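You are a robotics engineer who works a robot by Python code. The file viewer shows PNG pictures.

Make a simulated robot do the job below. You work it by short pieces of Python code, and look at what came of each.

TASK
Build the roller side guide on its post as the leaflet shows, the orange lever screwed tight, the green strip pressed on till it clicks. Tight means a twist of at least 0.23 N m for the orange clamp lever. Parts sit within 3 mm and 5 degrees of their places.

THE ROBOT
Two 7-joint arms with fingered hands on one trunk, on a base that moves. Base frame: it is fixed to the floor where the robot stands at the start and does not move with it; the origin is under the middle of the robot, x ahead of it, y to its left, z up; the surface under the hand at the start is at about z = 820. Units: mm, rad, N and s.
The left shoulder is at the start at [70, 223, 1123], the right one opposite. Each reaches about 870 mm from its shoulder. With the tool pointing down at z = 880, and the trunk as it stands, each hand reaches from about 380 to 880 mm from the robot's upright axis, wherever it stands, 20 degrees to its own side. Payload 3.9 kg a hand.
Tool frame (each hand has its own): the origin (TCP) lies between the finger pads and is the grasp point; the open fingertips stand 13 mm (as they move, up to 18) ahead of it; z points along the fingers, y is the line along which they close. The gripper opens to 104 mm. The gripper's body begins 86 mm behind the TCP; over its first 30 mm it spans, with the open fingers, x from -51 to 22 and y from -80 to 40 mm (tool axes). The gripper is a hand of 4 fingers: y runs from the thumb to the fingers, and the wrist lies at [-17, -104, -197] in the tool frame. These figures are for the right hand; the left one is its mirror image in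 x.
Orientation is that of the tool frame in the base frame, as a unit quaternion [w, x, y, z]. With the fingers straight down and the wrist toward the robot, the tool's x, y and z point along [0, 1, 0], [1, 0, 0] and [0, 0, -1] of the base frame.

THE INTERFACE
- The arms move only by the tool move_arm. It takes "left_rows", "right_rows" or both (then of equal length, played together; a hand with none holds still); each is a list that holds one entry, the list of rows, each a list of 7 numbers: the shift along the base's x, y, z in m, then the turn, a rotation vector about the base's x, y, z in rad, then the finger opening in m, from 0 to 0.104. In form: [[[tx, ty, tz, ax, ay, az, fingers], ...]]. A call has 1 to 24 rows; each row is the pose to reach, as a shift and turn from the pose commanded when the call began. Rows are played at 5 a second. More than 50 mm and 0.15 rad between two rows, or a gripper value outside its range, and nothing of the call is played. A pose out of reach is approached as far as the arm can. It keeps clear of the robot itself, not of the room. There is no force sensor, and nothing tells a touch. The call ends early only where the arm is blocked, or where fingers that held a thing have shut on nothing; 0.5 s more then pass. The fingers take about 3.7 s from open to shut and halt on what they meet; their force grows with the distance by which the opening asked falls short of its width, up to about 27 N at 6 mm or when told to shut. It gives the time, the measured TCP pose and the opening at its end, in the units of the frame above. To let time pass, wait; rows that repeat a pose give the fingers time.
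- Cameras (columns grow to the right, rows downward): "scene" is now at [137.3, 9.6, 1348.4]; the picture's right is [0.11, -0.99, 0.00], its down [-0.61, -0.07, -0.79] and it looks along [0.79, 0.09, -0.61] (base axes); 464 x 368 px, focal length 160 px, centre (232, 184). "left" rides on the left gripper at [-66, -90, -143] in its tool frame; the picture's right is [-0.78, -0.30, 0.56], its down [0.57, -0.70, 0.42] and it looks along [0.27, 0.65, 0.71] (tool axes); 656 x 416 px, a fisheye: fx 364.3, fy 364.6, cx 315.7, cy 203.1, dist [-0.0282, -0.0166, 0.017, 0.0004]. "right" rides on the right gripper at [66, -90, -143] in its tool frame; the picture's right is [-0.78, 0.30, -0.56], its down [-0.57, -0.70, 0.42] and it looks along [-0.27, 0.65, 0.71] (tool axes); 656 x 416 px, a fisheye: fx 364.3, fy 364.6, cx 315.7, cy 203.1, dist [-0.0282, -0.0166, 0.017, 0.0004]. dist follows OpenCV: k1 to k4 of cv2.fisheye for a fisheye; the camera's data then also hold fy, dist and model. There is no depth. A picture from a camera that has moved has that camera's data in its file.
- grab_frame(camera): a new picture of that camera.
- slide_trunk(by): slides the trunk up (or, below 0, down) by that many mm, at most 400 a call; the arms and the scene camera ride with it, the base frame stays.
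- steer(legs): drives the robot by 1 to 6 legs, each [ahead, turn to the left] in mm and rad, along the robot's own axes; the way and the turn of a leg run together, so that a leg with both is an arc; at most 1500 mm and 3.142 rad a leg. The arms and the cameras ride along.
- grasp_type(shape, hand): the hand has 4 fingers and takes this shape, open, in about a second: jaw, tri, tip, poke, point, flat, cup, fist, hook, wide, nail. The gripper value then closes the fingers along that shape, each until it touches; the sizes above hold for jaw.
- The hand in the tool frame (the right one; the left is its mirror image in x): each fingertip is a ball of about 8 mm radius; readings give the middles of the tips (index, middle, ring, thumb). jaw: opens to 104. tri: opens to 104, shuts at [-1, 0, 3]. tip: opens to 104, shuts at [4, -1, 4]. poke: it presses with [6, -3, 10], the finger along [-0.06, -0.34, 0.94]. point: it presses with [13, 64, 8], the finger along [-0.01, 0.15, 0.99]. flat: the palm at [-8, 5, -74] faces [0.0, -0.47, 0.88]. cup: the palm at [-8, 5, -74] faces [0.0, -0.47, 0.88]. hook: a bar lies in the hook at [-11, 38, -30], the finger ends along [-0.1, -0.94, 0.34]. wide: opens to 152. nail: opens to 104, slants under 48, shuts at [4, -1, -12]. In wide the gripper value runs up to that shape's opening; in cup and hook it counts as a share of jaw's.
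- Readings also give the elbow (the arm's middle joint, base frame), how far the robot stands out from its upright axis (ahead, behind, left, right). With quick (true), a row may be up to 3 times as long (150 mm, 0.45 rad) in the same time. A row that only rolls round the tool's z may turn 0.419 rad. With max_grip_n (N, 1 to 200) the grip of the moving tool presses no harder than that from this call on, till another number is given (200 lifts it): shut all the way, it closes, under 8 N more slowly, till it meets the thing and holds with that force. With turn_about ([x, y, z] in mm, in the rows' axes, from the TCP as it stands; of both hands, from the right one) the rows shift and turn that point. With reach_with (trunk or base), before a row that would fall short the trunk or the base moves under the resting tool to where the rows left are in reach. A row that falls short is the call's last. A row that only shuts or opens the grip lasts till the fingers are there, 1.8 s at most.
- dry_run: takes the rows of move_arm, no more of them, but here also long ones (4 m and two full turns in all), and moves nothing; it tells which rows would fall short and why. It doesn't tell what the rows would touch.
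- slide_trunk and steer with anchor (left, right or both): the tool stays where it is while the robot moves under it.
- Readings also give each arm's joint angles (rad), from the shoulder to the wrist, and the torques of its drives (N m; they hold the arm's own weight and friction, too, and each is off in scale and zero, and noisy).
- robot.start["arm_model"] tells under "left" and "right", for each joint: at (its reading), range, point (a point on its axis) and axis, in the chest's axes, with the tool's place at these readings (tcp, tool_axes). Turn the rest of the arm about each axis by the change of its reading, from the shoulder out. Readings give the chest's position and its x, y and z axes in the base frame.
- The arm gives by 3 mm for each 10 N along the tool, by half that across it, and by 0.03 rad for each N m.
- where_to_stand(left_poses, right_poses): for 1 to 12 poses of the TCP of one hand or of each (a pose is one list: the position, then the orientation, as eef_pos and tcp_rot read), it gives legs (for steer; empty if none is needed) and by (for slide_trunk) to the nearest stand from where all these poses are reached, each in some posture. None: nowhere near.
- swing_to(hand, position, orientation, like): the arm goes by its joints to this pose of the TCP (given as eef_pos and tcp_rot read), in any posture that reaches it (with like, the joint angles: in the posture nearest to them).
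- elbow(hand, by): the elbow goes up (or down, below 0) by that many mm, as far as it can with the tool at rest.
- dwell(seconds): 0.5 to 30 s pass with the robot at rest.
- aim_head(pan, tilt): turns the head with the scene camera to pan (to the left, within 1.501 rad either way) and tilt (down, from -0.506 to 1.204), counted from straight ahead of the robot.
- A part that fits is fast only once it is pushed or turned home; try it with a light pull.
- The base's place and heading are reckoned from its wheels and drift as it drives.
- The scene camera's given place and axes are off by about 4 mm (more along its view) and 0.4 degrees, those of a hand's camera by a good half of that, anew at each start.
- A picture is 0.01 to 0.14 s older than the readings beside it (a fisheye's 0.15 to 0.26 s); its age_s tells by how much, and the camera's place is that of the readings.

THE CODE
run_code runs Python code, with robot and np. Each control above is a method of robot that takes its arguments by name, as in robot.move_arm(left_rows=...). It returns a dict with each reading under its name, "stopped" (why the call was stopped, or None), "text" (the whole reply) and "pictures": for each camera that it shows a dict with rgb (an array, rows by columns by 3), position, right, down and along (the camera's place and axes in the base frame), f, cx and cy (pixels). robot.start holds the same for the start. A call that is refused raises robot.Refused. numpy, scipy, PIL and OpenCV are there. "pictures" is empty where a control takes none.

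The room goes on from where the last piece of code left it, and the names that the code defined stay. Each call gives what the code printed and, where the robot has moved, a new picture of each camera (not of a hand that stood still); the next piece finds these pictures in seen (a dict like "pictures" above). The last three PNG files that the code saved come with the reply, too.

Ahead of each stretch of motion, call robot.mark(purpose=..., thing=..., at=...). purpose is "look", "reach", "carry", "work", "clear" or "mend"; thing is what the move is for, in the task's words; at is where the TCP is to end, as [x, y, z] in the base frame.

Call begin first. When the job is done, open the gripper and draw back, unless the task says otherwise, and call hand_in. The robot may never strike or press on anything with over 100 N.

Request:
begin()

```text
The code runs in /workdir/runs/start0.
time_s: 0.0
left_eef_pos: [407.1, 432.1, 1176.0]
left_tcp_rot: [-0.001, 0.707, 0.707, 0.0]
left_finger_gap: 103.6
left_shape: jaw
left_fingertips: [[-12.2, 58.8, 2.7], [10.9, 60.0, 3.9], [35.3, 59.7, 0.3], [0.0, -60.6, 1.0]]
left_joint angles: [-0.017, 1.415, 0.895, 2.138, 1.592, -1.827, 0.456]
left_joint torques: [6.6, 11.71, 6.9, -1.41, -0.93, 0.88, 0.12]
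left_elbow: [87.4, 510.3, 1101.4]
right_eef_pos: [501.2, -63.6, 1174.2]
right_tcp_rot: [0.0, 0.707, 0.707, 0.001]
right_finger_gap: 103.5
right_shape: jaw
right_fingertips: [[12.3, 58.8, 2.8], [-11.5, 60.3, 3.7], [-34.7, 58.2, -0.3], [-0.3, -59.9, 0.7]]
right_joint angles: [1.616, 1.052, -0.789, 1.778, -1.791, 1.782, -2.135]
right_joint torques: [14.35, 3.72, 7.21, -2.86, 0.04, -0.53, -0.09]
right_elbow: [313.5, -380.9, 1227.5]
trunk travel left (down, up): [-576.0, 364.0]
robot x, y, heading: [-2.0, -1.9, -0.002]
stands out: [579.0, 235.0, 580.0, 457.0]
chest position: [1.1, -0.1, 1123.4]
chest axes: [[1.0, 0.0, -0.0001], [0.0, 1.0, -0.0001], [0.0001, 0.0001, 1.0]]
head pan, tilt: [0.108, 0.656]
at 0 s; pictures: scene, right, left
```

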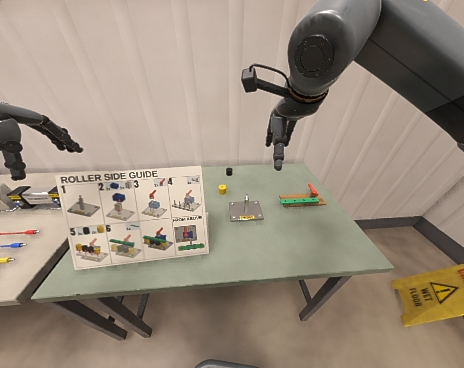

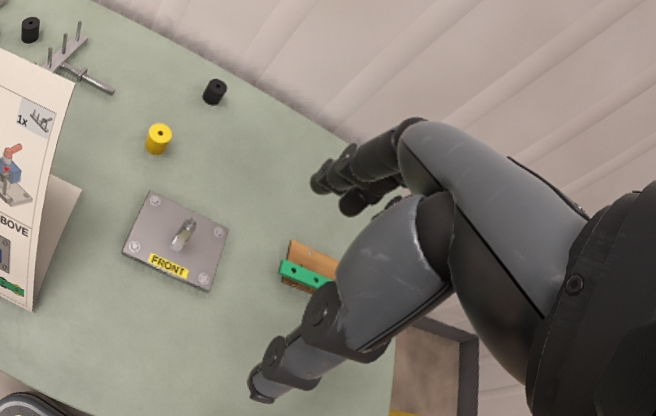

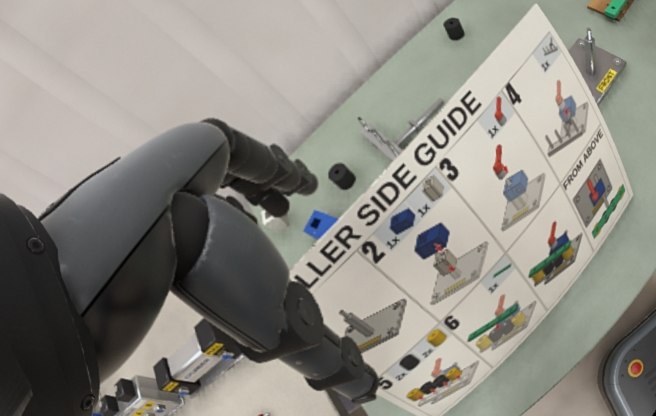

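```python
import cv2, json
from PIL import Image
print(robot.start.keys())
P=robot.start['pictures']
for k,v in P.items():
    print(k,{a:b for a,b in v.items() if a!='rgb'})
print(robot.start['arm_model'])
def save(img,name,s=1):
    if s!=1: img=cv2.resize(img,None,fx=s,fy=s,interpolation=cv2.INTER_CUBIC)
    Image.fromarray(img).save(name)
save(P['scene']['rgb'][140:300,40:350],'a.png',5)
save(P['left']['rgb'],'b.png',2.5)
save(P['right']['rgb'],'c.png',2.5)
```

```text
dict_keys(['stopped', 'text', 'time_s', 'left_eef_pos', 'left_tcp_rot', 'left_finger_gap', 'left_shape', 'left_fingertips', 'left_joint angles', 'left_joint torques', 'left_elbow', 'right_eef_pos', 'right_tcp_rot', 'right_finger_gap', 'right_shape', 'right_fingertips', 'right_joint angles', 'right_joint torques', 'right_elbow', 'trunk travel left (down, up)', 'robot x, y, heading', 'stands out', 'chest position', 'chest axes', 'head pan, tilt', 'pictures', 'arm_model'])
scene {'position': array([ 137.3,    9.6, 1348.4]), 'right': array([ 1.084e-01, -9.941e-01,  1.000e-04]), 'down': array([-0.6068, -0.0662, -0.7921]), 'along': array([ 0.7875,  0.0858, -0.6104]), 'f': 160.5, 'cx': 232.0, 'cy': 184.0, 'age_s': 0.047}
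right {'position': array([ 411.9,    2.3, 1317.9]), 'right': array([ 0.2945, -0.7764,  0.5571]), 'down': array([-0.7008, -0.5718, -0.4265]), 'along': array([ 0.6497, -0.2648, -0.7126]), 'f': 364.3, 'cx': 315.7, 'cy': 203.1, 'fy': 364.6, 'dist': array([-0.0282, -0.0166,  0.017 ,  0.0004]), 'model': 'fisheye', 'age_s': 0.223}
left {'position': array([ 316.6,  366.1, 1318.6]), 'right': array([-0.2957, -0.7753, -0.5582]), 'down': array([-0.7009,  0.5731, -0.4246]), 'along': array([ 0.649 ,  0.2657, -0.7129]), 'f': 364.3, 'cx': 315.7, 'cy': 203.1, 'fy': 364.6, 'dist': array([-0.0282, -0.0166,  0.017 ,  0.0004]), 'model': 'fisheye', 'age_s': 0.166}
{'left': {'at': [-0.01728, 1.41511, 0.89553, 2.13803, 1.59122, -1.82684, 0.45571], 'range': [[-1.15192, 2.96706], [-0.40143, 2.56563], [-2.56563, 2.56563], [0.03491, 2.51327], [-2.86234, 2.86234], [-2.00713, 2.00713], [-3.00197, 3.00197]], 'point': [[69.8, 153.4, 0.1], [69.5, 222.9, 0.1], [68.8, 308.6, -13.3], [86.3, 512.3, -22.0], [155.3, 492.6, 65.3], [302.4, 449.2, 249.6], [335.5, 449.2, 205.7]], 'axis': [[0.0, -0.9553, -0.2956], [0.9999, 0.0051, -0.0163], [0.0075, -0.9879, 0.1549], [0.7708, -0.093, -0.6302], [-0.5413, 0.426, -0.7249], [-0.3515, -0.8978, -0.2652], [-0.6018, -0.0002, 0.7987]], 'slides': [False, False, False, False, False, False, False], 'tcp': [406.8, 432.4, 53.1], 'tool_axes': [[0.0, 1.0, 0.0003], [1.0, 0.0, 0.0], [0.0, 0.0003, -1.0]]}, 'right': {'at': [1.61687, 1.05243, -0.78802, 1.77884, -1.79088, 1.78146, -2.13436], 'range': [[-1.15192, 2.96706], [-0.40143, 2.56563], [-2.56563, 2.56563], [0.03491, 2.51327], [-2.86234, 2.86234], [-2.00713, 2.00713], [-3.00197, 3.00197]], 'point': [[69.8, -153.7, 0.1], [90.4, -216.8, 20.6], [153.6, -272.6, 40.9], [314.7, -381.6, 104.4], [370.5, -305.9, 167.1], [396.4, -81.4, 247.3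], [429.5, -81.4, 203.4]], 'axis': [[0.0, -0.9554, 0.2954], [0.0462, -0.2951, -0.9544], [0.7292, -0.643, 0.2341], [-0.5142, -0.2892, 0.8075], [0.2912, 0.8267, 0.4815], [-0.675, 0.5342, -0.5089], [0.6021, 0.0001, -0.7984]], 'slides': [False, False, False, False, False, False, False], 'tcp': [500.9, -64.6, 50.8], 'tool_axes': [[0.0, 1.0, 0.0001], [1.0, 0.0, 0.0003], [0.0003, 0.0001, -1.0]]}}
at 0 s; pictures: a.png, b.png, c.png
```

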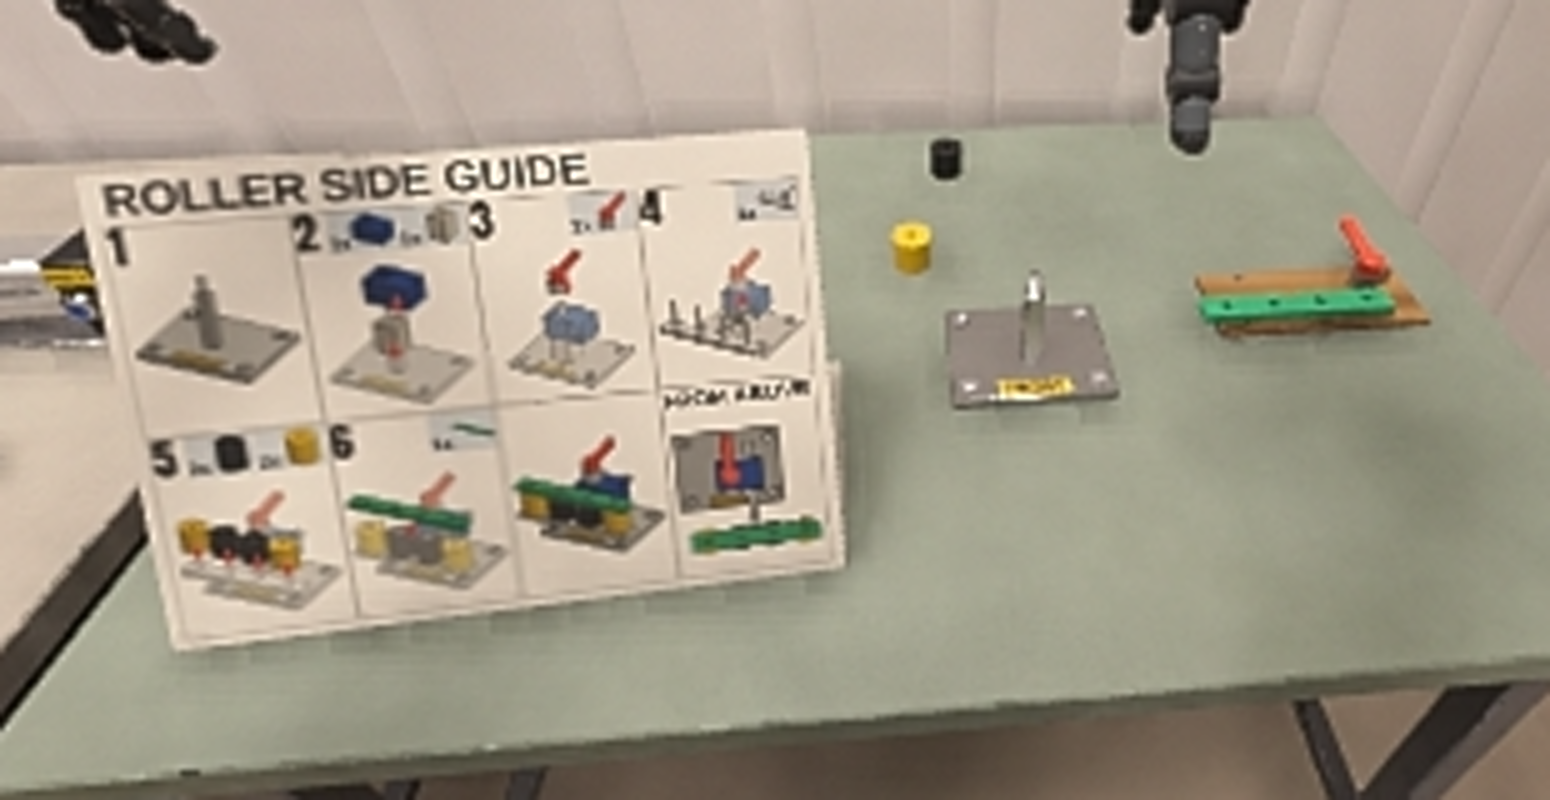

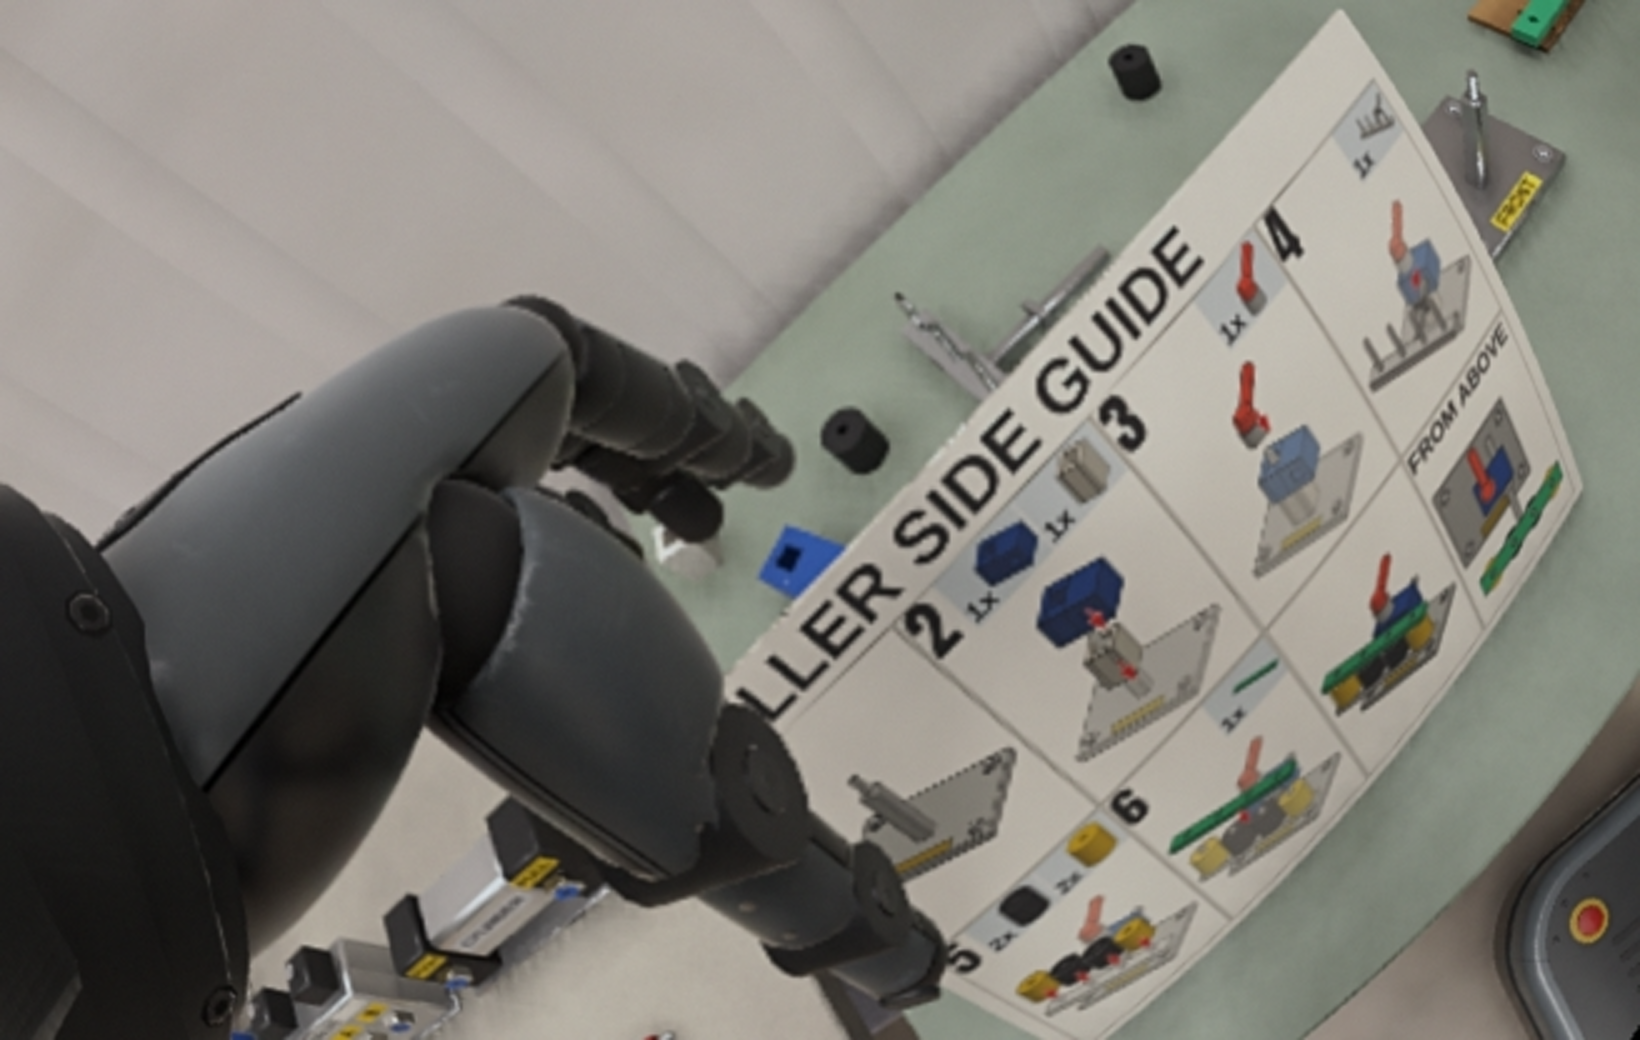

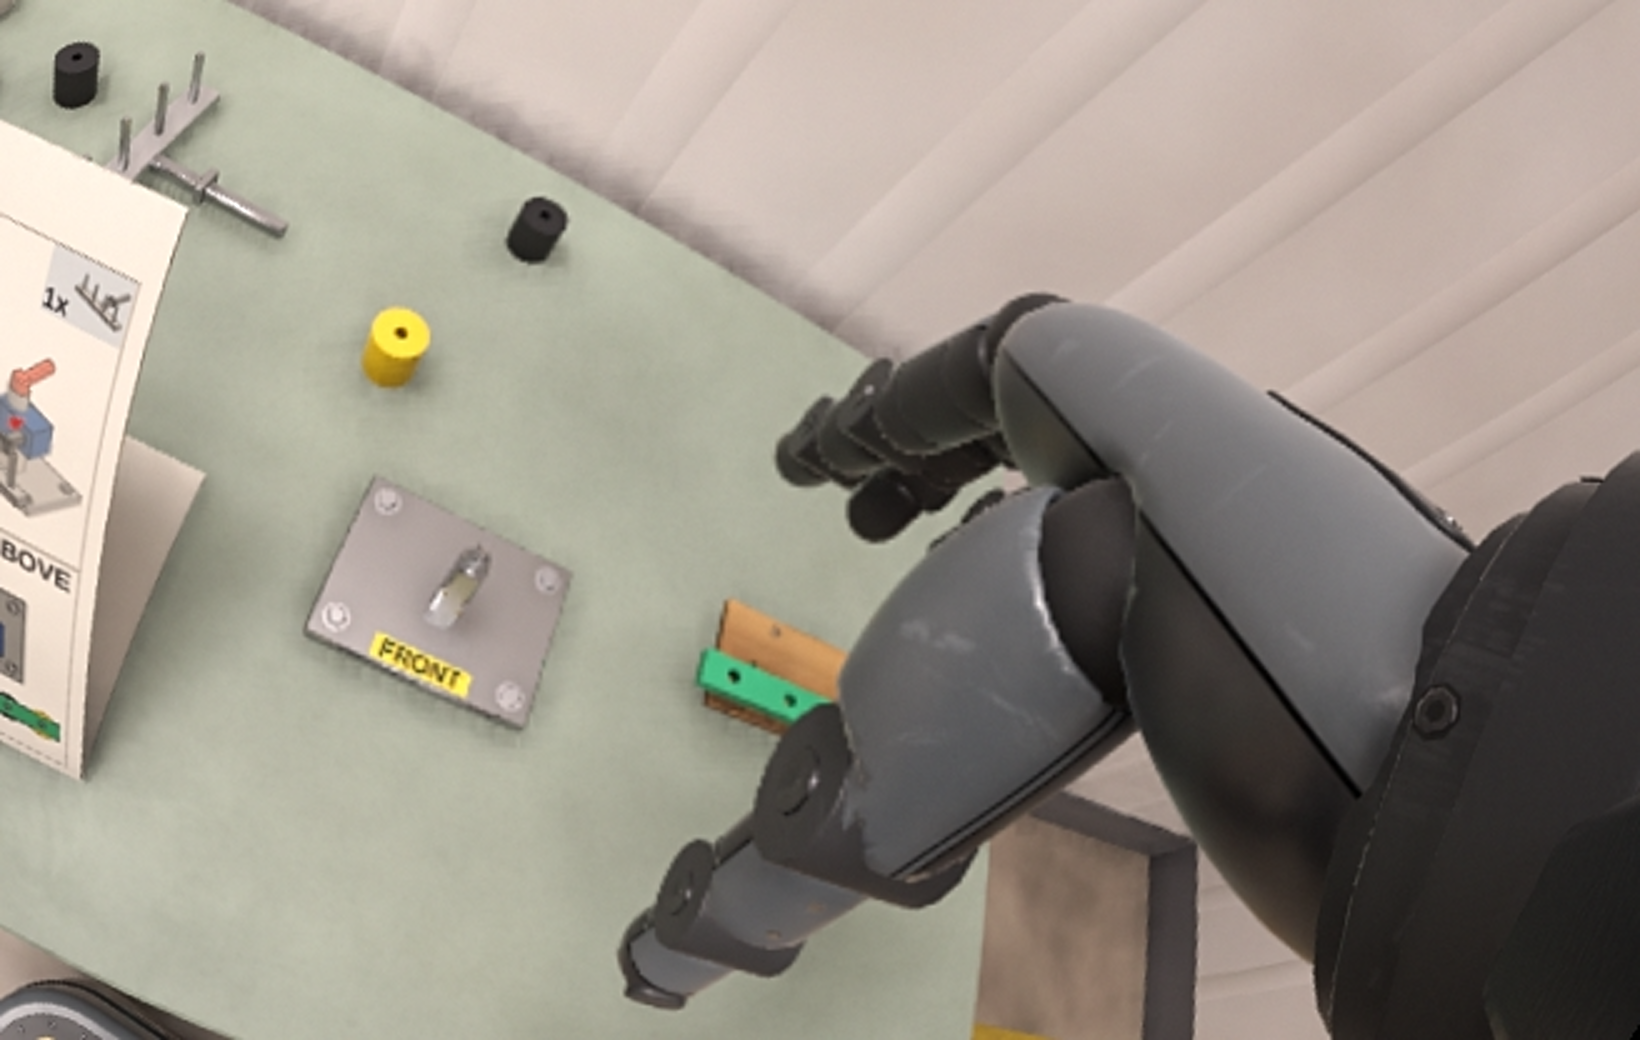

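```python
from scipy.spatial.transform import Rotation as Rot
from scipy.optimize import least_squares
np.set_printoptions(precision=3,suppress=True,linewidth=160)
def camR(p):
    R=np.array([p['right'],p['down'],p['along']],float).T
    U,_,Vt=np.linalg.svd(R); return U@Vt
def proj(p,X):
    X=np.asarray(X,float); c=(X-p['position'])@camR(p)
    if p.get('model')=='fisheye':
        r=np.hypot(c[...,0],c[...,1])+1e-9; th=np.arctan2(r,c[...,2]); k=p['dist']
        td=th*(1+k[0]*th**2+k[1]*th**4+k[2]*th**6+k[3]*th**8)
        return np.stack([p['cx']+p['f']*td*c[...,0]/r,p['cy']+p['fy']*td*c[...,1]/r],-1)
    return np.stack([p['cx']+p['f']*c[...,0]/c[...,2],p['cy']+p['f']*c[...,1]/c[...,2]],-1)
def ray(p,u,v):
    if p.get('model')=='fisheye':
        x=(u-p['cx'])/p['f'];y=(v-p['cy'])/p['fy'];td=np.hypot(x,y)+1e-12;th=td;k=p['dist']
        for _ in range(20): th=td/(1+k[0]*th**2+k[1]*th**4+k[2]*th**6+k[3]*th**8)
        d=np.array([np.sin(th)*x/td,np.sin(th)*y/td,np.cos(th)])
    else:
        d=np.array([(u-p['cx'])/p['f'],(v-p['cy'])/p['f'],1.]);d/=np.linalg.norm(d)
    return camR(p)@d
def onz(p,u,v,z):
    d=ray(p,u,v);return p['position']+d*(z-p['position'][2])/d[2]
def tri(*obs):
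    A=np.zeros((3,3));b=np.zeros(3)
    for p,u,v in obs:
        d=ray(p,u,v);M=np.eye(3)-np.outer(d,d);A+=M;b+=M@p['position']
    X=np.linalg.solve(A,b)
    return X,[np.round(proj(p,X)-[u,v],1) for p,u,v in obs]
def plane_view(p,O,ex,ey,w,h,s):
    a,b=np.meshgrid(np.arange(int(w*s))/s,np.arange(int(h*s))/s)
    X=np.asarray(O)+a[...,None]*np.asarray(ex)+b[...,None]*np.asarray(ey)
    uv=proj(p,X).astype(np.float32)
    return cv2.remap(p['rgb'],uv[...,0],uv[...,1],cv2.INTER_CUBIC)
S0,L0,R0=P['scene'],P['left'],P['right']
def sc(x,y): return (S0,40+(x+.5)/5-.5,140+(y+.5)/5-.5)
def lc(x,y): return (L0,(x+.5)/2.5-.5,(y+.5)/2.5-.5)
def rc(x,y): return (R0,(x+.5)/2.5-.5,(y+.5)/2.5-.5)
print('leaf TR',tri(sc(805,130),lc(1340,10),rc(188,208)))
print('leaf BR',tri(sc(845,568),lc(1582,490),rc(82,778)))
print('post top',tri(sc(1035,272),lc(1472,73),rc(480,548)))
print('black top',tri(sc(946,145),lc(1130,55),rc(544,214)))
print('black2 top',tri(lc(843,430),rc(77,57)))
print('yel top',tri(sc(911,234),rc(401,332)))
print('screw FR',tri(sc(1099,379),lc(1543,153),rc(510,695)))
print('screw BL',tri(sc(962,318),rc(387,500)))
print('screw BR',tri(sc(1081,314),rc(548,579),lc(1455,108)))
print('screw FL',tri(sc(970,386),rc(335,615)))
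print('leaf BL',onz(*sc(175,652),820),'TL',onz(*sc(75,178),1040))
print('blue',onz(*lc(790,558),845),'white',onz(*lc(680,548),845))
print('back',onz(*rc(205,474),820))
print('table',onz(*sc(1320,118),820),onz(*sc(820,135),820),onz(S0,393,268,820),onz(S0,32,299,820))
print('lever',onz(*sc(1370,270),845),'strip',onz(*sc(1205,305),840),onz(*sc(1390,298),840))
```

```text
leaf TR (array([ 570.983,  152.028, 1082.854]), [array([ 2., -1.]), array([-1.5,  1.8]), array([-5.8,  0.9])])
leaf BR (array([424.739, 116.098, 821.295]), [array([ 1.9, -1.2]), array([-1.5,  1.7]), array([-3.2,  1.5])])
post top (array([623.526,  -0.457, 930.2  ]), [array([ 1.2, -0.7]), array([-0.2,  1.1]), array([-3.1, -0.2])])
black top (array([913.683, 105.63 , 861.476]), [array([ 1.2, -0.7]), array([-0.5,  0.7]), array([-3.3,  0. ])])
black2 top (array([773.986, 478.961, 853.212]), [array([-0.8, -0.8]), array([-0.5,  1. ])])
yel top (array([778.444, 127.649, 829.944]), [array([1. , 0.3]), array([-2. , -2.1])])
screw FR (array([606.666, -61.438, 832.871]), [array([ 1.3, -1. ]), array([-0.6,  1.3]), array([-3.3,  0.8])])
screw BL (array([680.027,  64.455, 812.511]), [array([0.9, 0.2]), array([-2.1, -1.8])])
screw BR (array([684.137, -47.006, 833.451]), [array([ 1.2, -1.1]), array([-3.2,  0.9]), array([-0.5,  1.3])])
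screw FL (array([597.554,  48.981, 813.157]), [array([0.9, 0.1]), array([-2. , -1.6])])
leaf BL [319.082 533.062 820.   ] TL [ 518.511  655.836 1040.   ]
blue [709.744 557.124 845.   ] white [783.667 640.79  845.   ]
back [615.196 159.488 820.   ]
table [1089.031 -353.736  820.   ] [977.513 280.47  820.   ] [ 435.617 -478.175  820.   ] [234.914 582.439 820.   ]
lever [ 754.387 -314.595  845.   ] strip [ 693.601 -153.484  840.   ] [ 721.686 -324.706  840.   ]
at 0 s; pictures: none, as the robot has not moved
```

```python
TR=np.array([571,152,1083.]);BR=np.array([424.7,116,821.3]);BL=np.array([319,533,820.])
ex=(BR-BL);W=np.linalg.norm(ex);ex/=W; ey=BR-TR; ey-=ex*(ey@ex);H=np.linalg.norm(ey);ey/=H
print(W,H,ex,ey)
O=TR-ex*W
img=plane_view(L0,O-10*ex-10*ey,ex,ey,W+20,H+20,4)
save(img,'a.png')
img=plane_view(R0,O+(W-150)*ex-10*ey,ex,ey,170,H+20,4)
save(img,'b.png')
img=plane_view(L0,[1100,800,820],[0,-1,0],[-1,0,0],1200,900,1.3)
img2=plane_view(R0,[1100,800,820],[0,-1,0],[-1,0,0],1200,900,1.3)
save(np.vstack([img[:800],img2[:800]]),'c.png')
```

```text
430.18970234072316 301.9655435875809 [ 0.246 -0.969  0.003] [-0.483 -0.125 -0.867]
at 0 s; pictures: a.png, b.png, c.png
```

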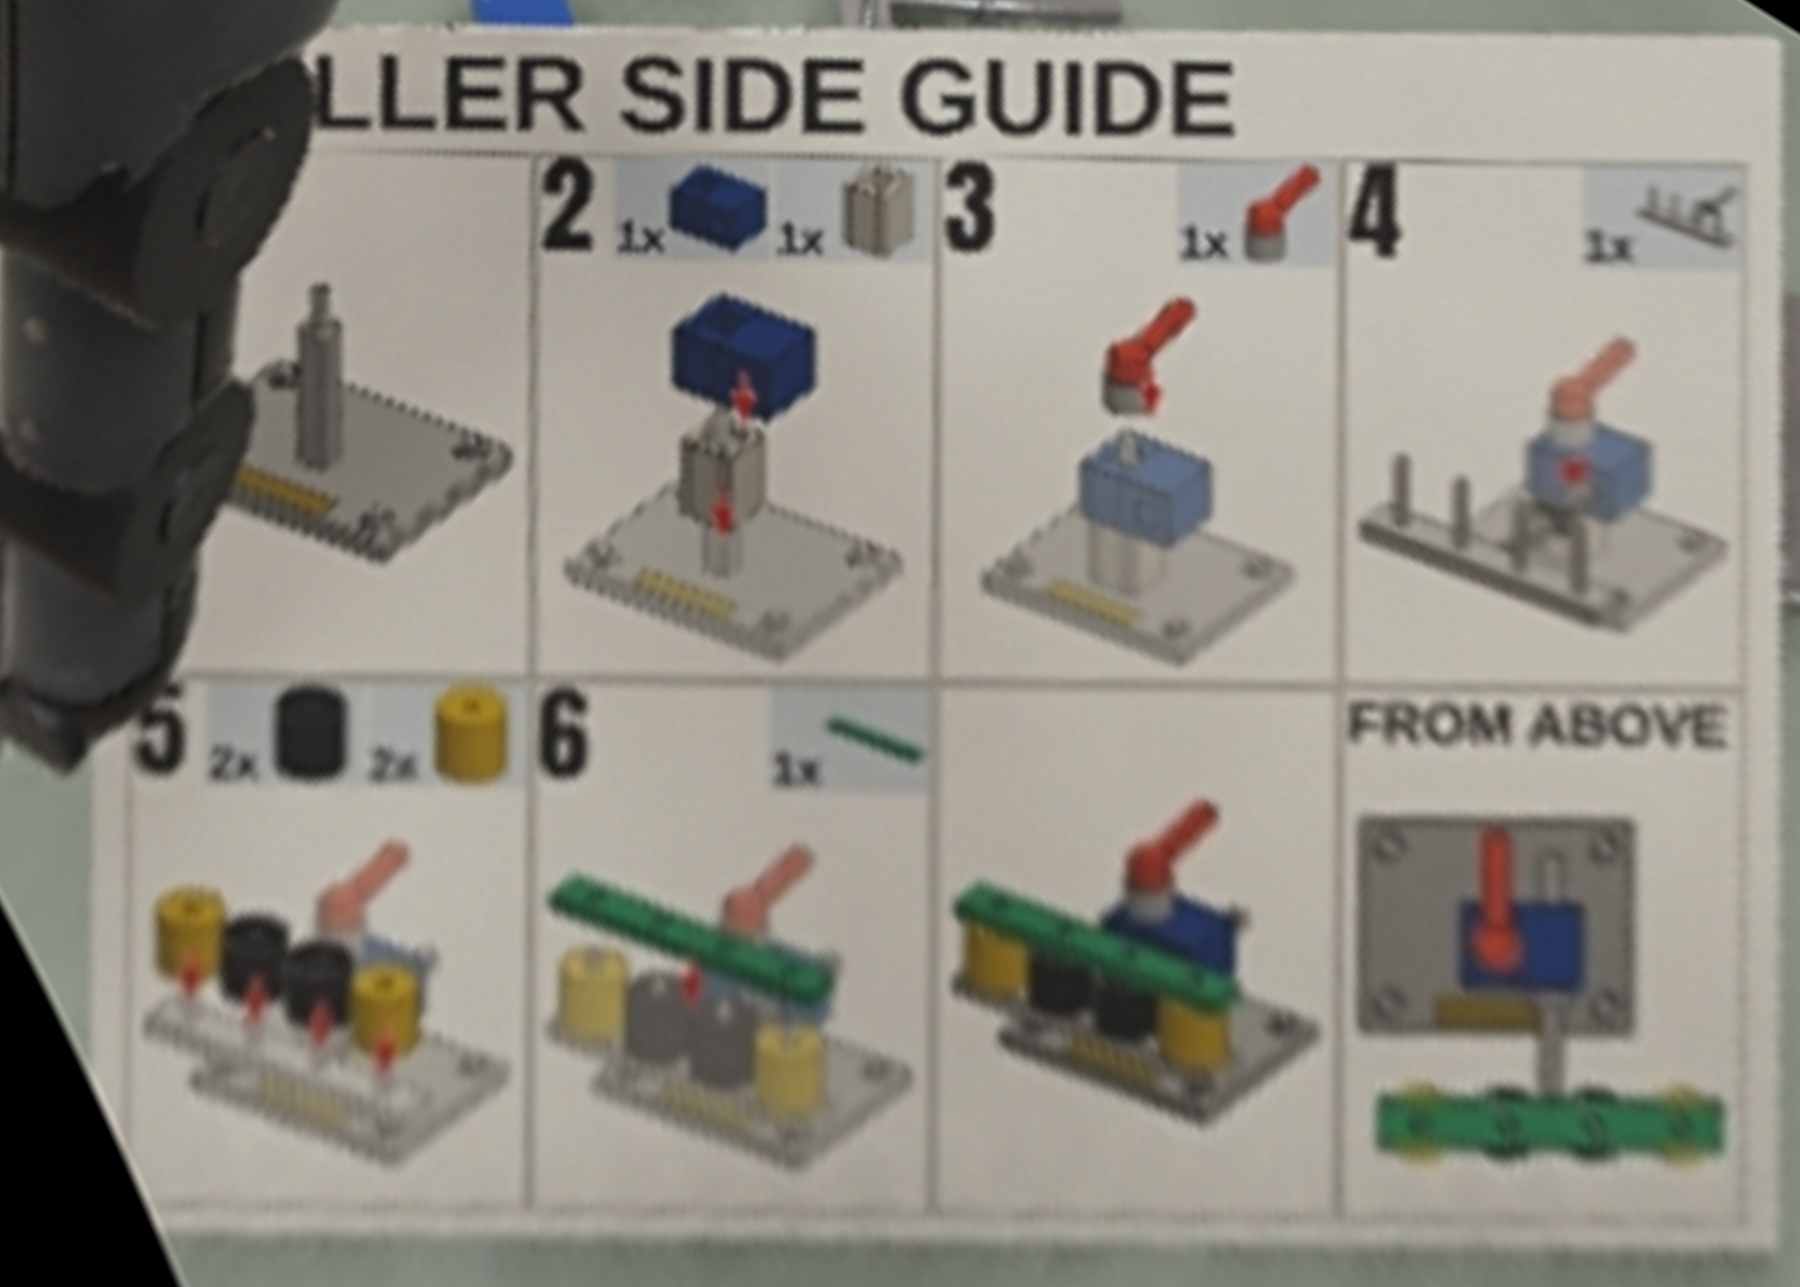

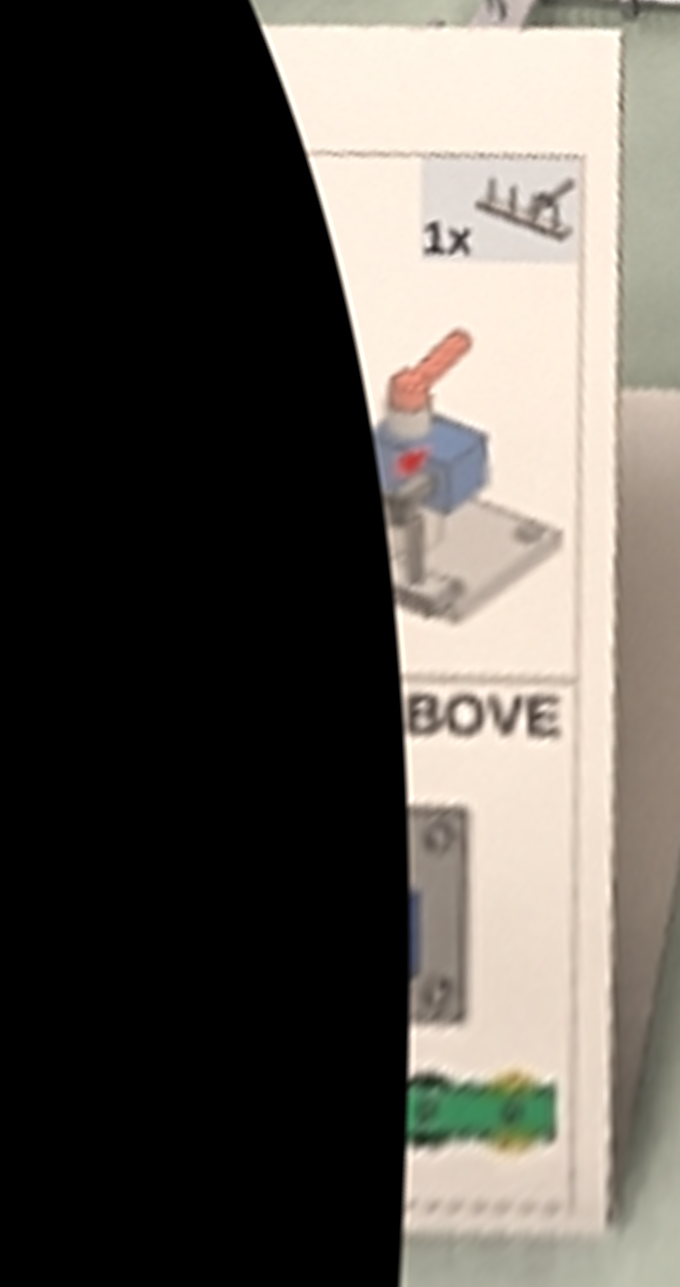

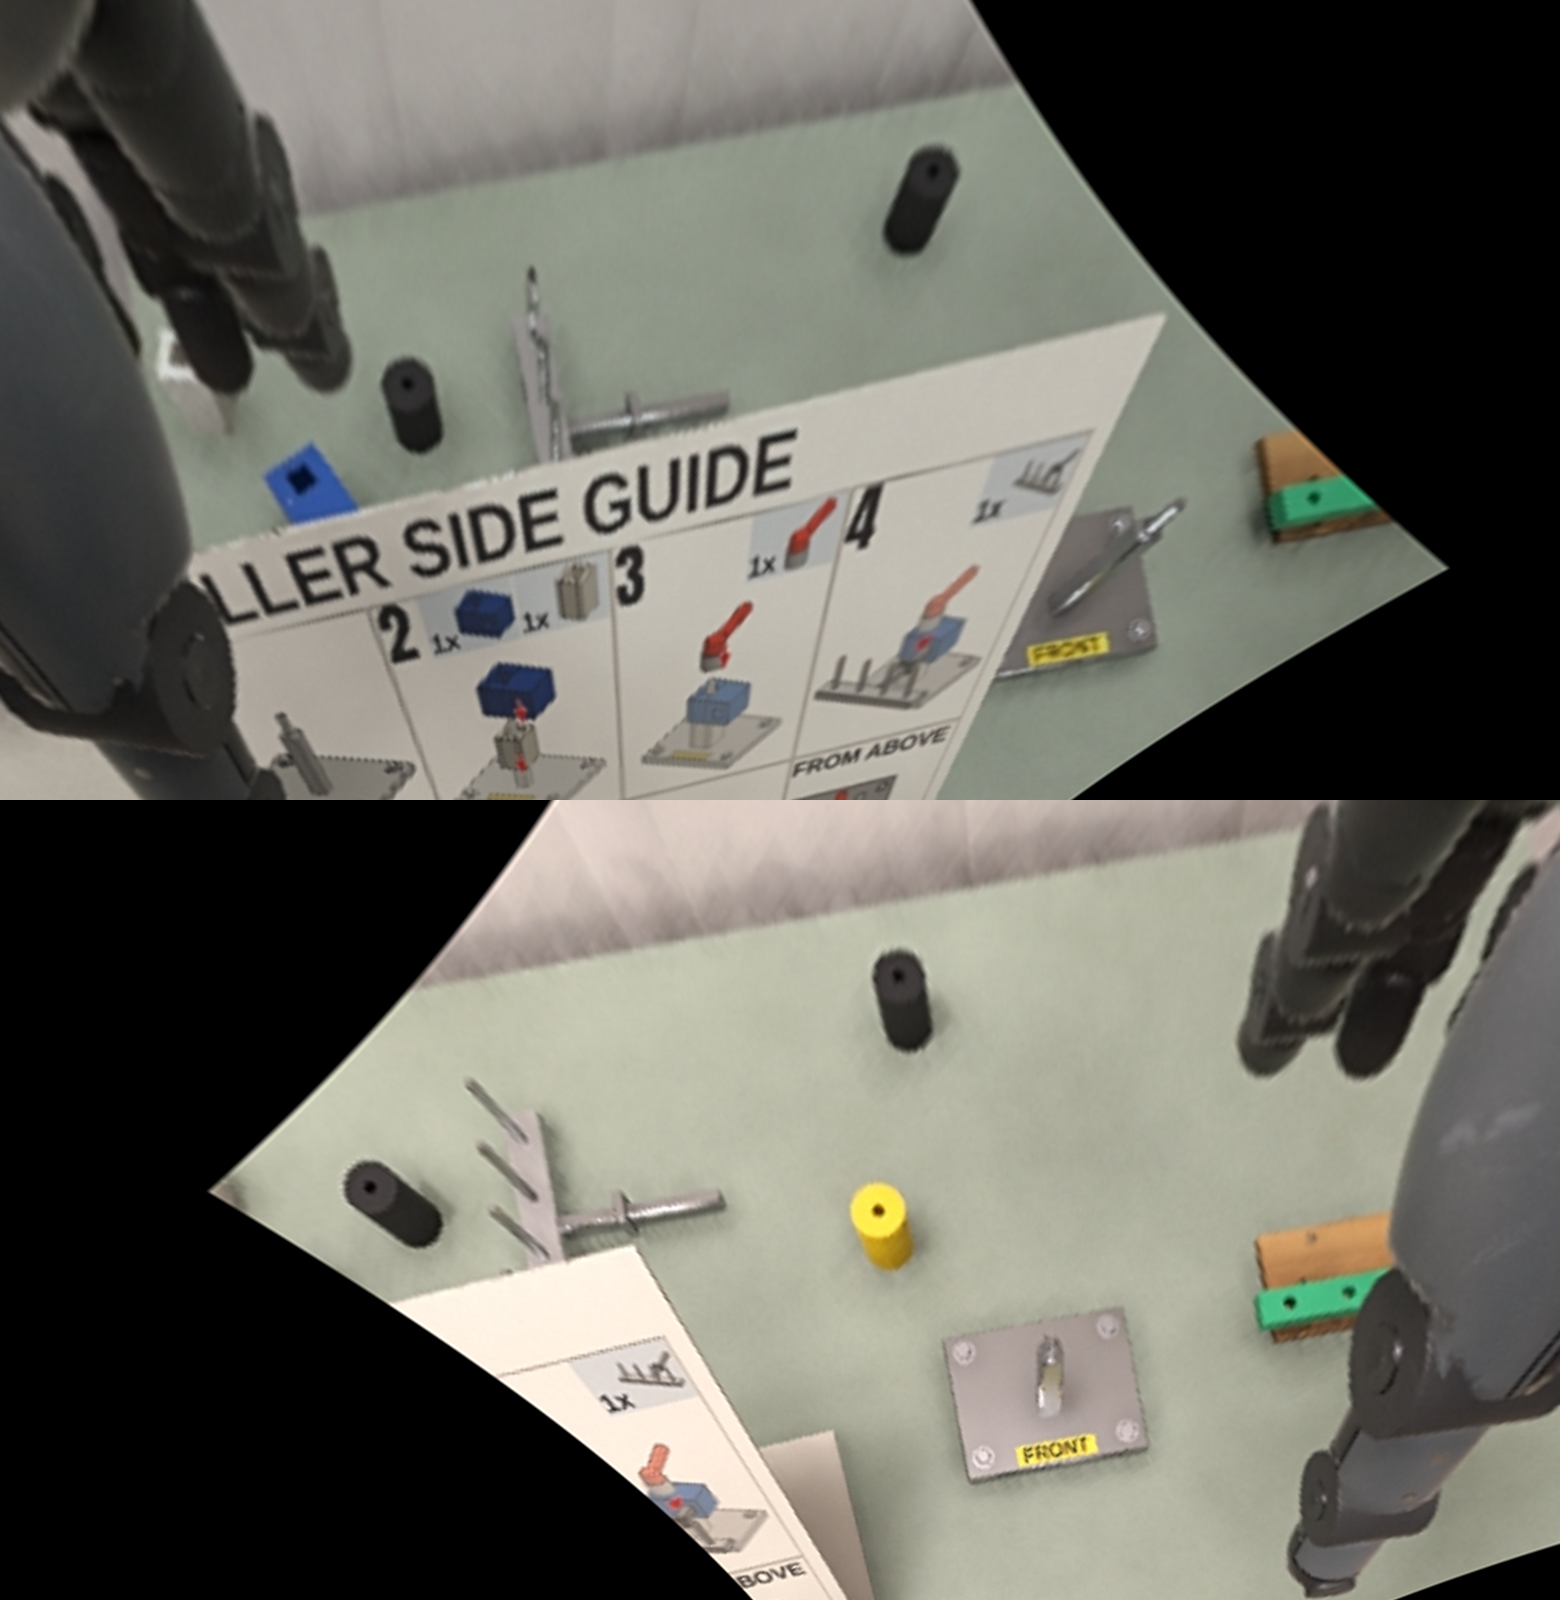

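```python
save(S0['rgb'][200:368,0:464],'a.png',4)
def Rz(a): return Rot.from_euler('z',a,degrees=True)
RD=Rot.from_matrix(np.array([[0,1,0],[1,0,0],[0,0,-1.]]).T)
def q_of(R): x,y,z,w=R.as_quat(); return [float(w),float(x),float(y),float(z)]
def R_of(q): return Rot.from_quat([q[1],q[2],q[3],q[0]])
def pose(p,yaw): return [float(a) for a in p]+q_of(Rz(yaw)*RD)
r=robot.where_to_stand(left_poses=[pose([780,635,850],20),pose([700,550,845],0),pose([645,-5,900],-20)],right_poses=[pose([754,-315,860],0),pose([645,-5,940],0),pose([914,105,850],20)])
print(r)
r=robot.dry_run(left_rows=[[[0.2,0.1,0,0,0,0,0.1],[0.3,0.12,-0.3,0,0,0,0.1]]])
print(r)
for z in (200,300,400):
    print(z,onz(S0,205,360,z),onz(S0,255,365,z),onz(*lc(1510,900),z),onz(*lc(1590,920),z),onz(*lc(1640,770),z),onz(*rc(60,982),z))
```

```text
{'stopped': None, 'text': 'legs: [[0.0, 0.785], [318.2, 0.0], [0.0, -0.785]]\nby: 0.0', 'legs': [[0.0, 0.785], [318.2, 0.0], [0.0, -0.785]], 'by': 0.0, 'pictures': {}}
{'stopped': None, 'text': 'every row is in reach\nleft fingertips at the last pose, as now bent (base frame): [[766.0, 541.0, 873.0], [767.0, 564.0, 872.0], [767.0, 588.0, 876.0], [647.0, 553.0, 875.0]]', 'every row is in reach': '', 'left fingertips at the last pose, as now bent (base frame)': [[766.0, 541.0, 873.0], [767.0, 564.0, 872.0], [767.0, 588.0, 876.0], [647.0, 553.0, 875.0]], 'pictures': {}}
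200 [217.925 149.688 200.   ] [227.954 -90.709 200.   ] [222.725 178.582 200.   ] [137.911 106.563 200.   ] [240.642 -39.821 200.   ] [227.309 157.895 200.   ]
300 [210.905 137.489 300.   ] [220.06  -81.974 300.   ] [231.117 195.345 300.   ] [153.885 129.765 300.   ] [247.433  -3.533 300.   ] [243.822 143.976 300.   ]
400 [203.884 125.291 400.   ] [212.166 -73.239 400.   ] [239.51  212.109 400.   ] [169.859 152.967 400.   ] [254.223  32.755 400.   ] [260.334 130.058 400.   ]
at 0 s; pictures: scene, a.png
```

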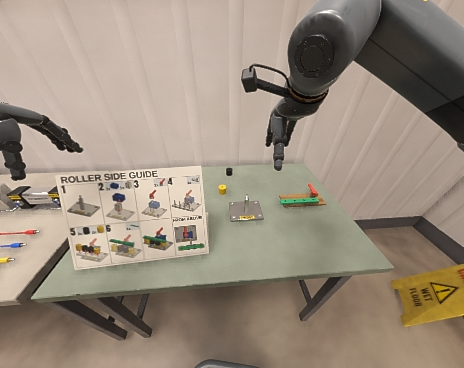

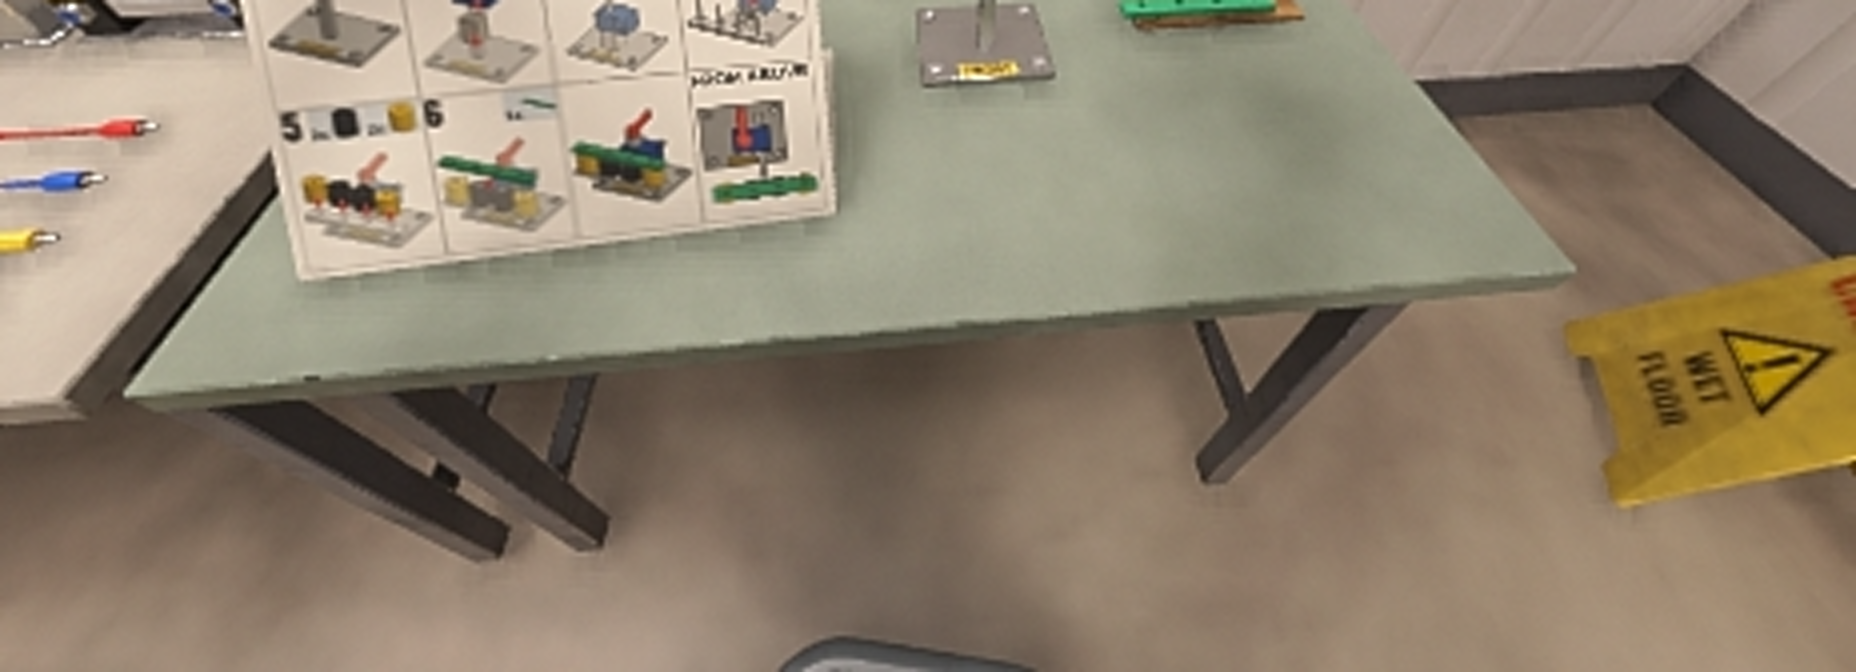

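```python
print('legs',onz(S0,146,337,0),onz(S0,151,336,0),onz(S0,303,321,0),onz(S0,124,339,0))
print('edge',onz(S0,31,299,820),onz(S0,200,285,820),onz(S0,393.5,267,820),onz(S0,17,300,820))
AM=robot.start['arm_model']
def rotm(a,t):
    K=np.array([[0,-a[2],a[1]],[a[2],0,-a[0]],[-a[1],a[0],0]]);return np.eye(3)+np.sin(t)*K+(1-np.cos(t))*K@K
AMn={h:{k:np.array(v,float) for k,v in AM[h].items()} for h in AM}
def fk(h,q):
    m=AMn[h];R=np.eye(3);t=np.zeros(3);pts=[];axs=[]
    for i in range(7):
        a=m['axis'][i]/np.linalg.norm(m['axis'][i]);p=m['point'][i]
        pts.append(R@p+t);axs.append(R@a)
        Ri=rotm(a,q[i]-m['at'][i]);t=t+R@(p-Ri@p);R=R@Ri
    return R@m['tcp']+t,R@m['tool_axes'].T,np.array(pts),np.array(axs)
def ik(h,p,R,q0,stand,elb=None):
    Rs=Rz(stand[3]).as_matrix();pc=Rs.T@(np.asarray(p,float)-stand[:3]);Rc=Rs.T@R.as_matrix()
    m=AMn[h]
    def f(q):
        t,Rt,pts,_=fk(h,q)
        e=[(t-pc),200*Rot.from_matrix(Rt@Rc.T).as_rotvec(),0.3*(q-q0)]
        if elb is not None: e.append([0.05*(pts[3][2]+stand[2]-elb)])
        return np.concatenate(e)
    s=least_squares(f,np.clip(q0,m['range'][:,0]+.06,m['range'][:,1]-.06),bounds=(m['range'][:,0]+.05,m['range'][:,1]-.05))
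    t,Rt,pts,_=fk(h,s.x)
    return s.x,np.linalg.norm(s.fun[:6]),pts@Rs.T+stand[:3]
TL=TR-ex*W
def dleaf(X):
    X=np.atleast_2d(X)-TL;a=np.clip(X@ex,0,W);b=np.clip(X@ey,0,H)
    return np.linalg.norm(X-a[:,None]*ex-b[:,None]*ey,axis=1).min()
def armclear(pts):
    s=np.linspace(0,1,15)[:,None]
    return dleaf(pts[1]+(pts[3]-pts[1])*s),dleaf(pts[3]+(pts[5]-pts[3])*s)
jobs=[('left','spacer',[780,635,848],10),('left','blue',[695,545,840],-50),('left','blue',[695,545,840],40),('left','black2',[774,479,848],0),('left','post',[645,-5,880],-35),('left','post',[645,-5,880],10),('left','post',[645,-5,880],-80),('left','T',[778,345,835],10),('left','Tin',[550,-50,890],100),
('right','T',[778,345,835],10),('right','Tin',[500,-55,890],100),('right','Tin',[590,-40,890],100),('right','lever',[754,-315,860],10),('right','post',[645,-5,940],10),('right','black1',[914,105,848],10),('right','strip',[550,-45,930],10),('right','strip',[705,-240,840],10)]
for stand in ([130,200,1273,10],[130,200,1373,10]):
    stand=np.array(stand,float);print(stand)
    for h,n,p,y in jobs:
        q,e,pts=ik(h,p,Rz(y)*RD,AMn[h]['at'],stand,elb=stand[2]-50)
        print(h,n,y,'err %.1f'%e,q.round(2),'elbow',pts[3].round(),'reach %.0f'%np.linalg.norm(pts[5]-pts[1]),np.round(armclear(pts)))
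```

```text
legs [286.354 557.979   0.   ] [293.988 529.686   0.   ] [ 470.036 -420.647    0.   ] [263.306 686.819   0.   ]
edge [234.611 585.217 820.   ] [320.286 125.076 820.   ] [ 439.194 -481.927  820.   ] [228.293 621.36  820.   ]
[ 130.  200. 1273.   10.]
left spacer 10 err 0.0 [ 1.13  0.93 -1.73  1.18  0.95 -0.4   1.06] elbow [ 370.  641. 1221.] reach 586 [184. 100.]
left blue -50 err 0.0 [ 1.03  1.04 -1.43  1.36  2.04 -0.59 -0.88] elbow [ 342.  664. 1222.] reach 563 [209.  97.]
left blue 40 err 0.0 [ 1.1   0.99 -1.74  1.66  0.53 -1.02  1.99] elbow [ 356.  654. 1222.] reach 496 [197.  45.]
left black2 0 err 0.0 [ 1.19  0.83 -1.77  1.38  0.68 -0.51  1.32] elbow [ 393.  618. 1222.] reach 550 [165.  78.]
left post -35 err 0.0 [ 1.47 -0.04 -1.85  1.26  0.78 -0.7   1.36] elbow [ 457.  368. 1222.] reach 572 [151.  41.]
left post 10 err 0.0 [ 1.55 -0.31 -1.88  1.03  0.98 -1.16  1.98] elbow [ 429.  294. 1222.] reach 604 [173.  99.]
left post -80 err 0.0 [ 1.46 -0.06 -1.68  1.04  1.76 -0.54 -0.31] elbow [ 455.  361. 1222.] reach 607 [152.  41.]
left T 10 err 0.0 [ 1.33  0.5  -1.94  1.31  0.67 -0.74  1.76] elbow [ 445.  531. 1222.] reach 561 [143.  73.]
left Tin 100 err 97.8 [ 1.56 -0.35 -1.58  0.96  1.59 -1.6   2.95] elbow [ 423.  280. 1231.] reach 615 [186. 125.]
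right T 10 err 0.0 [ 1.39  0.28 -1.77  0.84 -2.07  0.72 -1.89] elbow [ 532.   66. 1223.] reach 583 [169.  61.]
right Tin 100 err 77.0 [ 1.54  1.49 -2.52  1.83 -2.81 -0.66 -2.71] elbow [ 422. -232. 1342.] reach 423 [406. 323.]
right Tin 100 err 55.9 [ 1.63  1.26 -2.52  1.57 -2.81 -0.83 -2.47] elbow [ 474. -184. 1347.] reach 480 [394. 325.]
right lever 10 err 58.6 [ 0.79  1.58 -1.57  1.24 -1.58  0.11 -2.95] elbow [ 378. -265. 1283.] reach 517 [406. 423.]
right post 10 err 0.0 [ 0.02  1.43 -0.29  2.08 -2.26  0.89 -2.4 ] elbow [ 318. -282. 1223.] reach 338 [415. 201.]
right black1 10 err 0.4 [ 1.23  0.61 -1.81  0.54 -1.24  0.42 -2.95] elbow [ 532.  -40. 1206.] reach 612 [231. 175.]
right strip 10 err 0.4 [ 1.89  2.03 -2.52  2.37 -2.55  0.57 -1.97] elbow [ 285. -280. 1353.] reach 273 [410. 261.]
right strip 10 err 0.4 [ 1.43  1.47 -2.35  1.41 -2.81 -0.12 -1.44] elbow [ 427. -231. 1329.] reach 512 [404. 415.]
[ 130.  200. 1373.   10.]
left spacer 10 err 0.3 [ 1.13  0.55 -2.31  0.68  1.14 -0.02  1.36] elbow [ 409.  563. 1266.] reach 634 [193. 109.]
left blue -50 err 0.2 [ 1.12  0.69 -1.84  0.81  2.81 -0.57 -1.5 ] elbow [ 402.  591. 1288.] reach 613 [217. 107.]
left blue 40 err 0.0 [ 1.3   0.66 -2.34  1.34  0.57 -0.7   2.45] elbow [ 420.  581. 1321.] reach 554 [244.  79.]
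left black2 0 err 0.1 [ 1.26  0.49 -2.4   0.86 -0.03 -0.07  2.52] elbow [ 432.  542. 1294.] reach 601 [216. 111.]
left post -35 err 0.1 [ 1.5  -0.35 -2.4   0.89  0.86 -0.32  1.76] elbow [ 424.  298. 1300.] reach 616 [243.  61.]
left post 10 err 21.1 [ 1.12 -0.35 -1.87  0.79  0.58 -1.05  1.92] elbow [ 392.  307. 1231.] reach 619 [201. 102.]
left post -80 err 4.9 [ 1.17 -0.35 -1.54  0.51  1.75 -0.58 -0.73] elbow [ 401.  302. 1248.] reach 642 [210.  36.]
left T 10 err 0.1 [ 1.35  0.14 -2.52  0.9   0.78 -0.39  2.18] elbow [ 453.  443. 1287.] reach 614 [209.  87.]
left Tin 100 err 113.4 [ 1.05 -0.35 -1.5   0.96  0.98 -1.59  2.95] elbow [ 388.  307. 1225.] reach 611 [199. 130.]
right T 10 err 1.1 [ 1.07 -0.12 -0.91  0.08 -2.69  0.5  -2.36] elbow [ 466.  139. 1241.] reach 634 [190.  54.]
right Tin 100 err 18.8 [ 1.44  1.26 -2.52  1.73 -2.81 -0.53 -2.68] elbow [ 470. -195. 1412.] reach 447 [452. 310.]
right Tin 100 err 9.6 [ 1.49  1.05 -2.52  1.46 -2.81 -0.69 -2.48] elbow [ 507. -146. 1406.] reach 502 [430. 301.]
right lever 10 err 0.2 [ 0.92  1.06 -2.04  0.54 -2.81 -0.5  -1.37] elbow [ 461. -185. 1292.] reach 621 [406. 410.]
right post 10 err 0.0 [ 0.38  1.41 -0.9   1.94 -2.52  0.68 -2.1 ] elbow [ 364. -266. 1323.] reach 384 [463. 201.]
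right black1 10 err 27.7 [ 1.02  0.39 -1.54  0.24 -1.53  0.3  -2.95] elbow [ 505.    1. 1236.] reach 629 [225. 145.]
right strip 10 err 0.0 [-0.34  1.43 -0.33  2.14 -2.67  0.63 -2.15] elbow [ 263. -293. 1323.] reach 338 [476. 260.]
right strip 10 err 0.0 [ 0.91  1.29 -1.87  1.1  -2.81 -0.15 -1.56] elbow [ 434. -225. 1333.] reach 562 [444. 414.]
at 0 s; pictures: none, as the robot has not moved
```

```python
def stand_of(legs):
    x=y=t=0
    for d,a in legs:
        if abs(a)<1e-6: x+=d*np.cos(t);y+=d*np.sin(t)
        else: x+=d/a*(np.sin(t+a)-np.sin(t));y-=d/a*(np.cos(t+a)-np.cos(t))
        t+=a
    return np.round([x,y,np.degrees(t)])
for kw in [dict(left_poses=[pose([780,635,850],10)]),dict(left_poses=[pose([780,635,850],10),pose([645,-5,860],10)]),dict(right_poses=[pose([914,105,850],10)]),dict(right_poses=[pose([778,345,835],10),pose([590,-40,890],100)]),dict(left_poses=[pose([780,635,850],-80)]),dict(left_poses=[pose([778,345,835],-170)]),dict(right_poses=[pose([914,105,850],100)])]:
    r=robot.where_to_stand(**kw);print(r['text'].replace('\n',' '), stand_of(r['legs']) if r.get('legs') else None)
```

```text
legs: [[0.0, 0.321], [237.2, 0.0], [0.0, -0.321]] by: 0.0 [225.  75.   0.]
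legs: [[0.0, 0.321], [237.2, 0.0], [0.0, -0.321]] by: 0.0 [225.  75.   0.]
legs: [[0.0, 0.244], [309.2, 0.0], [0.0, -0.244]] by: 0.0 [300.  75.   0.]
legs: [[0.0, 0.785], [318.2, 0.0], [0.0, -0.785]] by: 0.0 [225. 225.   0.]
legs: [[0.0, 0.644], [375.0, 0.0], [0.0, -0.644]] by: 100.0 [300. 225.   0.]
legs: [[0.0, 0.244], [309.2, 0.0], [0.0, -0.244]] by: 0.0 [300.  75.   0.]
legs: [[0.0, 0.464], [335.4, 0.0], [0.0, -0.202]] by: 0.0 [300. 150.  15.]
at 0 s; pictures: scene
```

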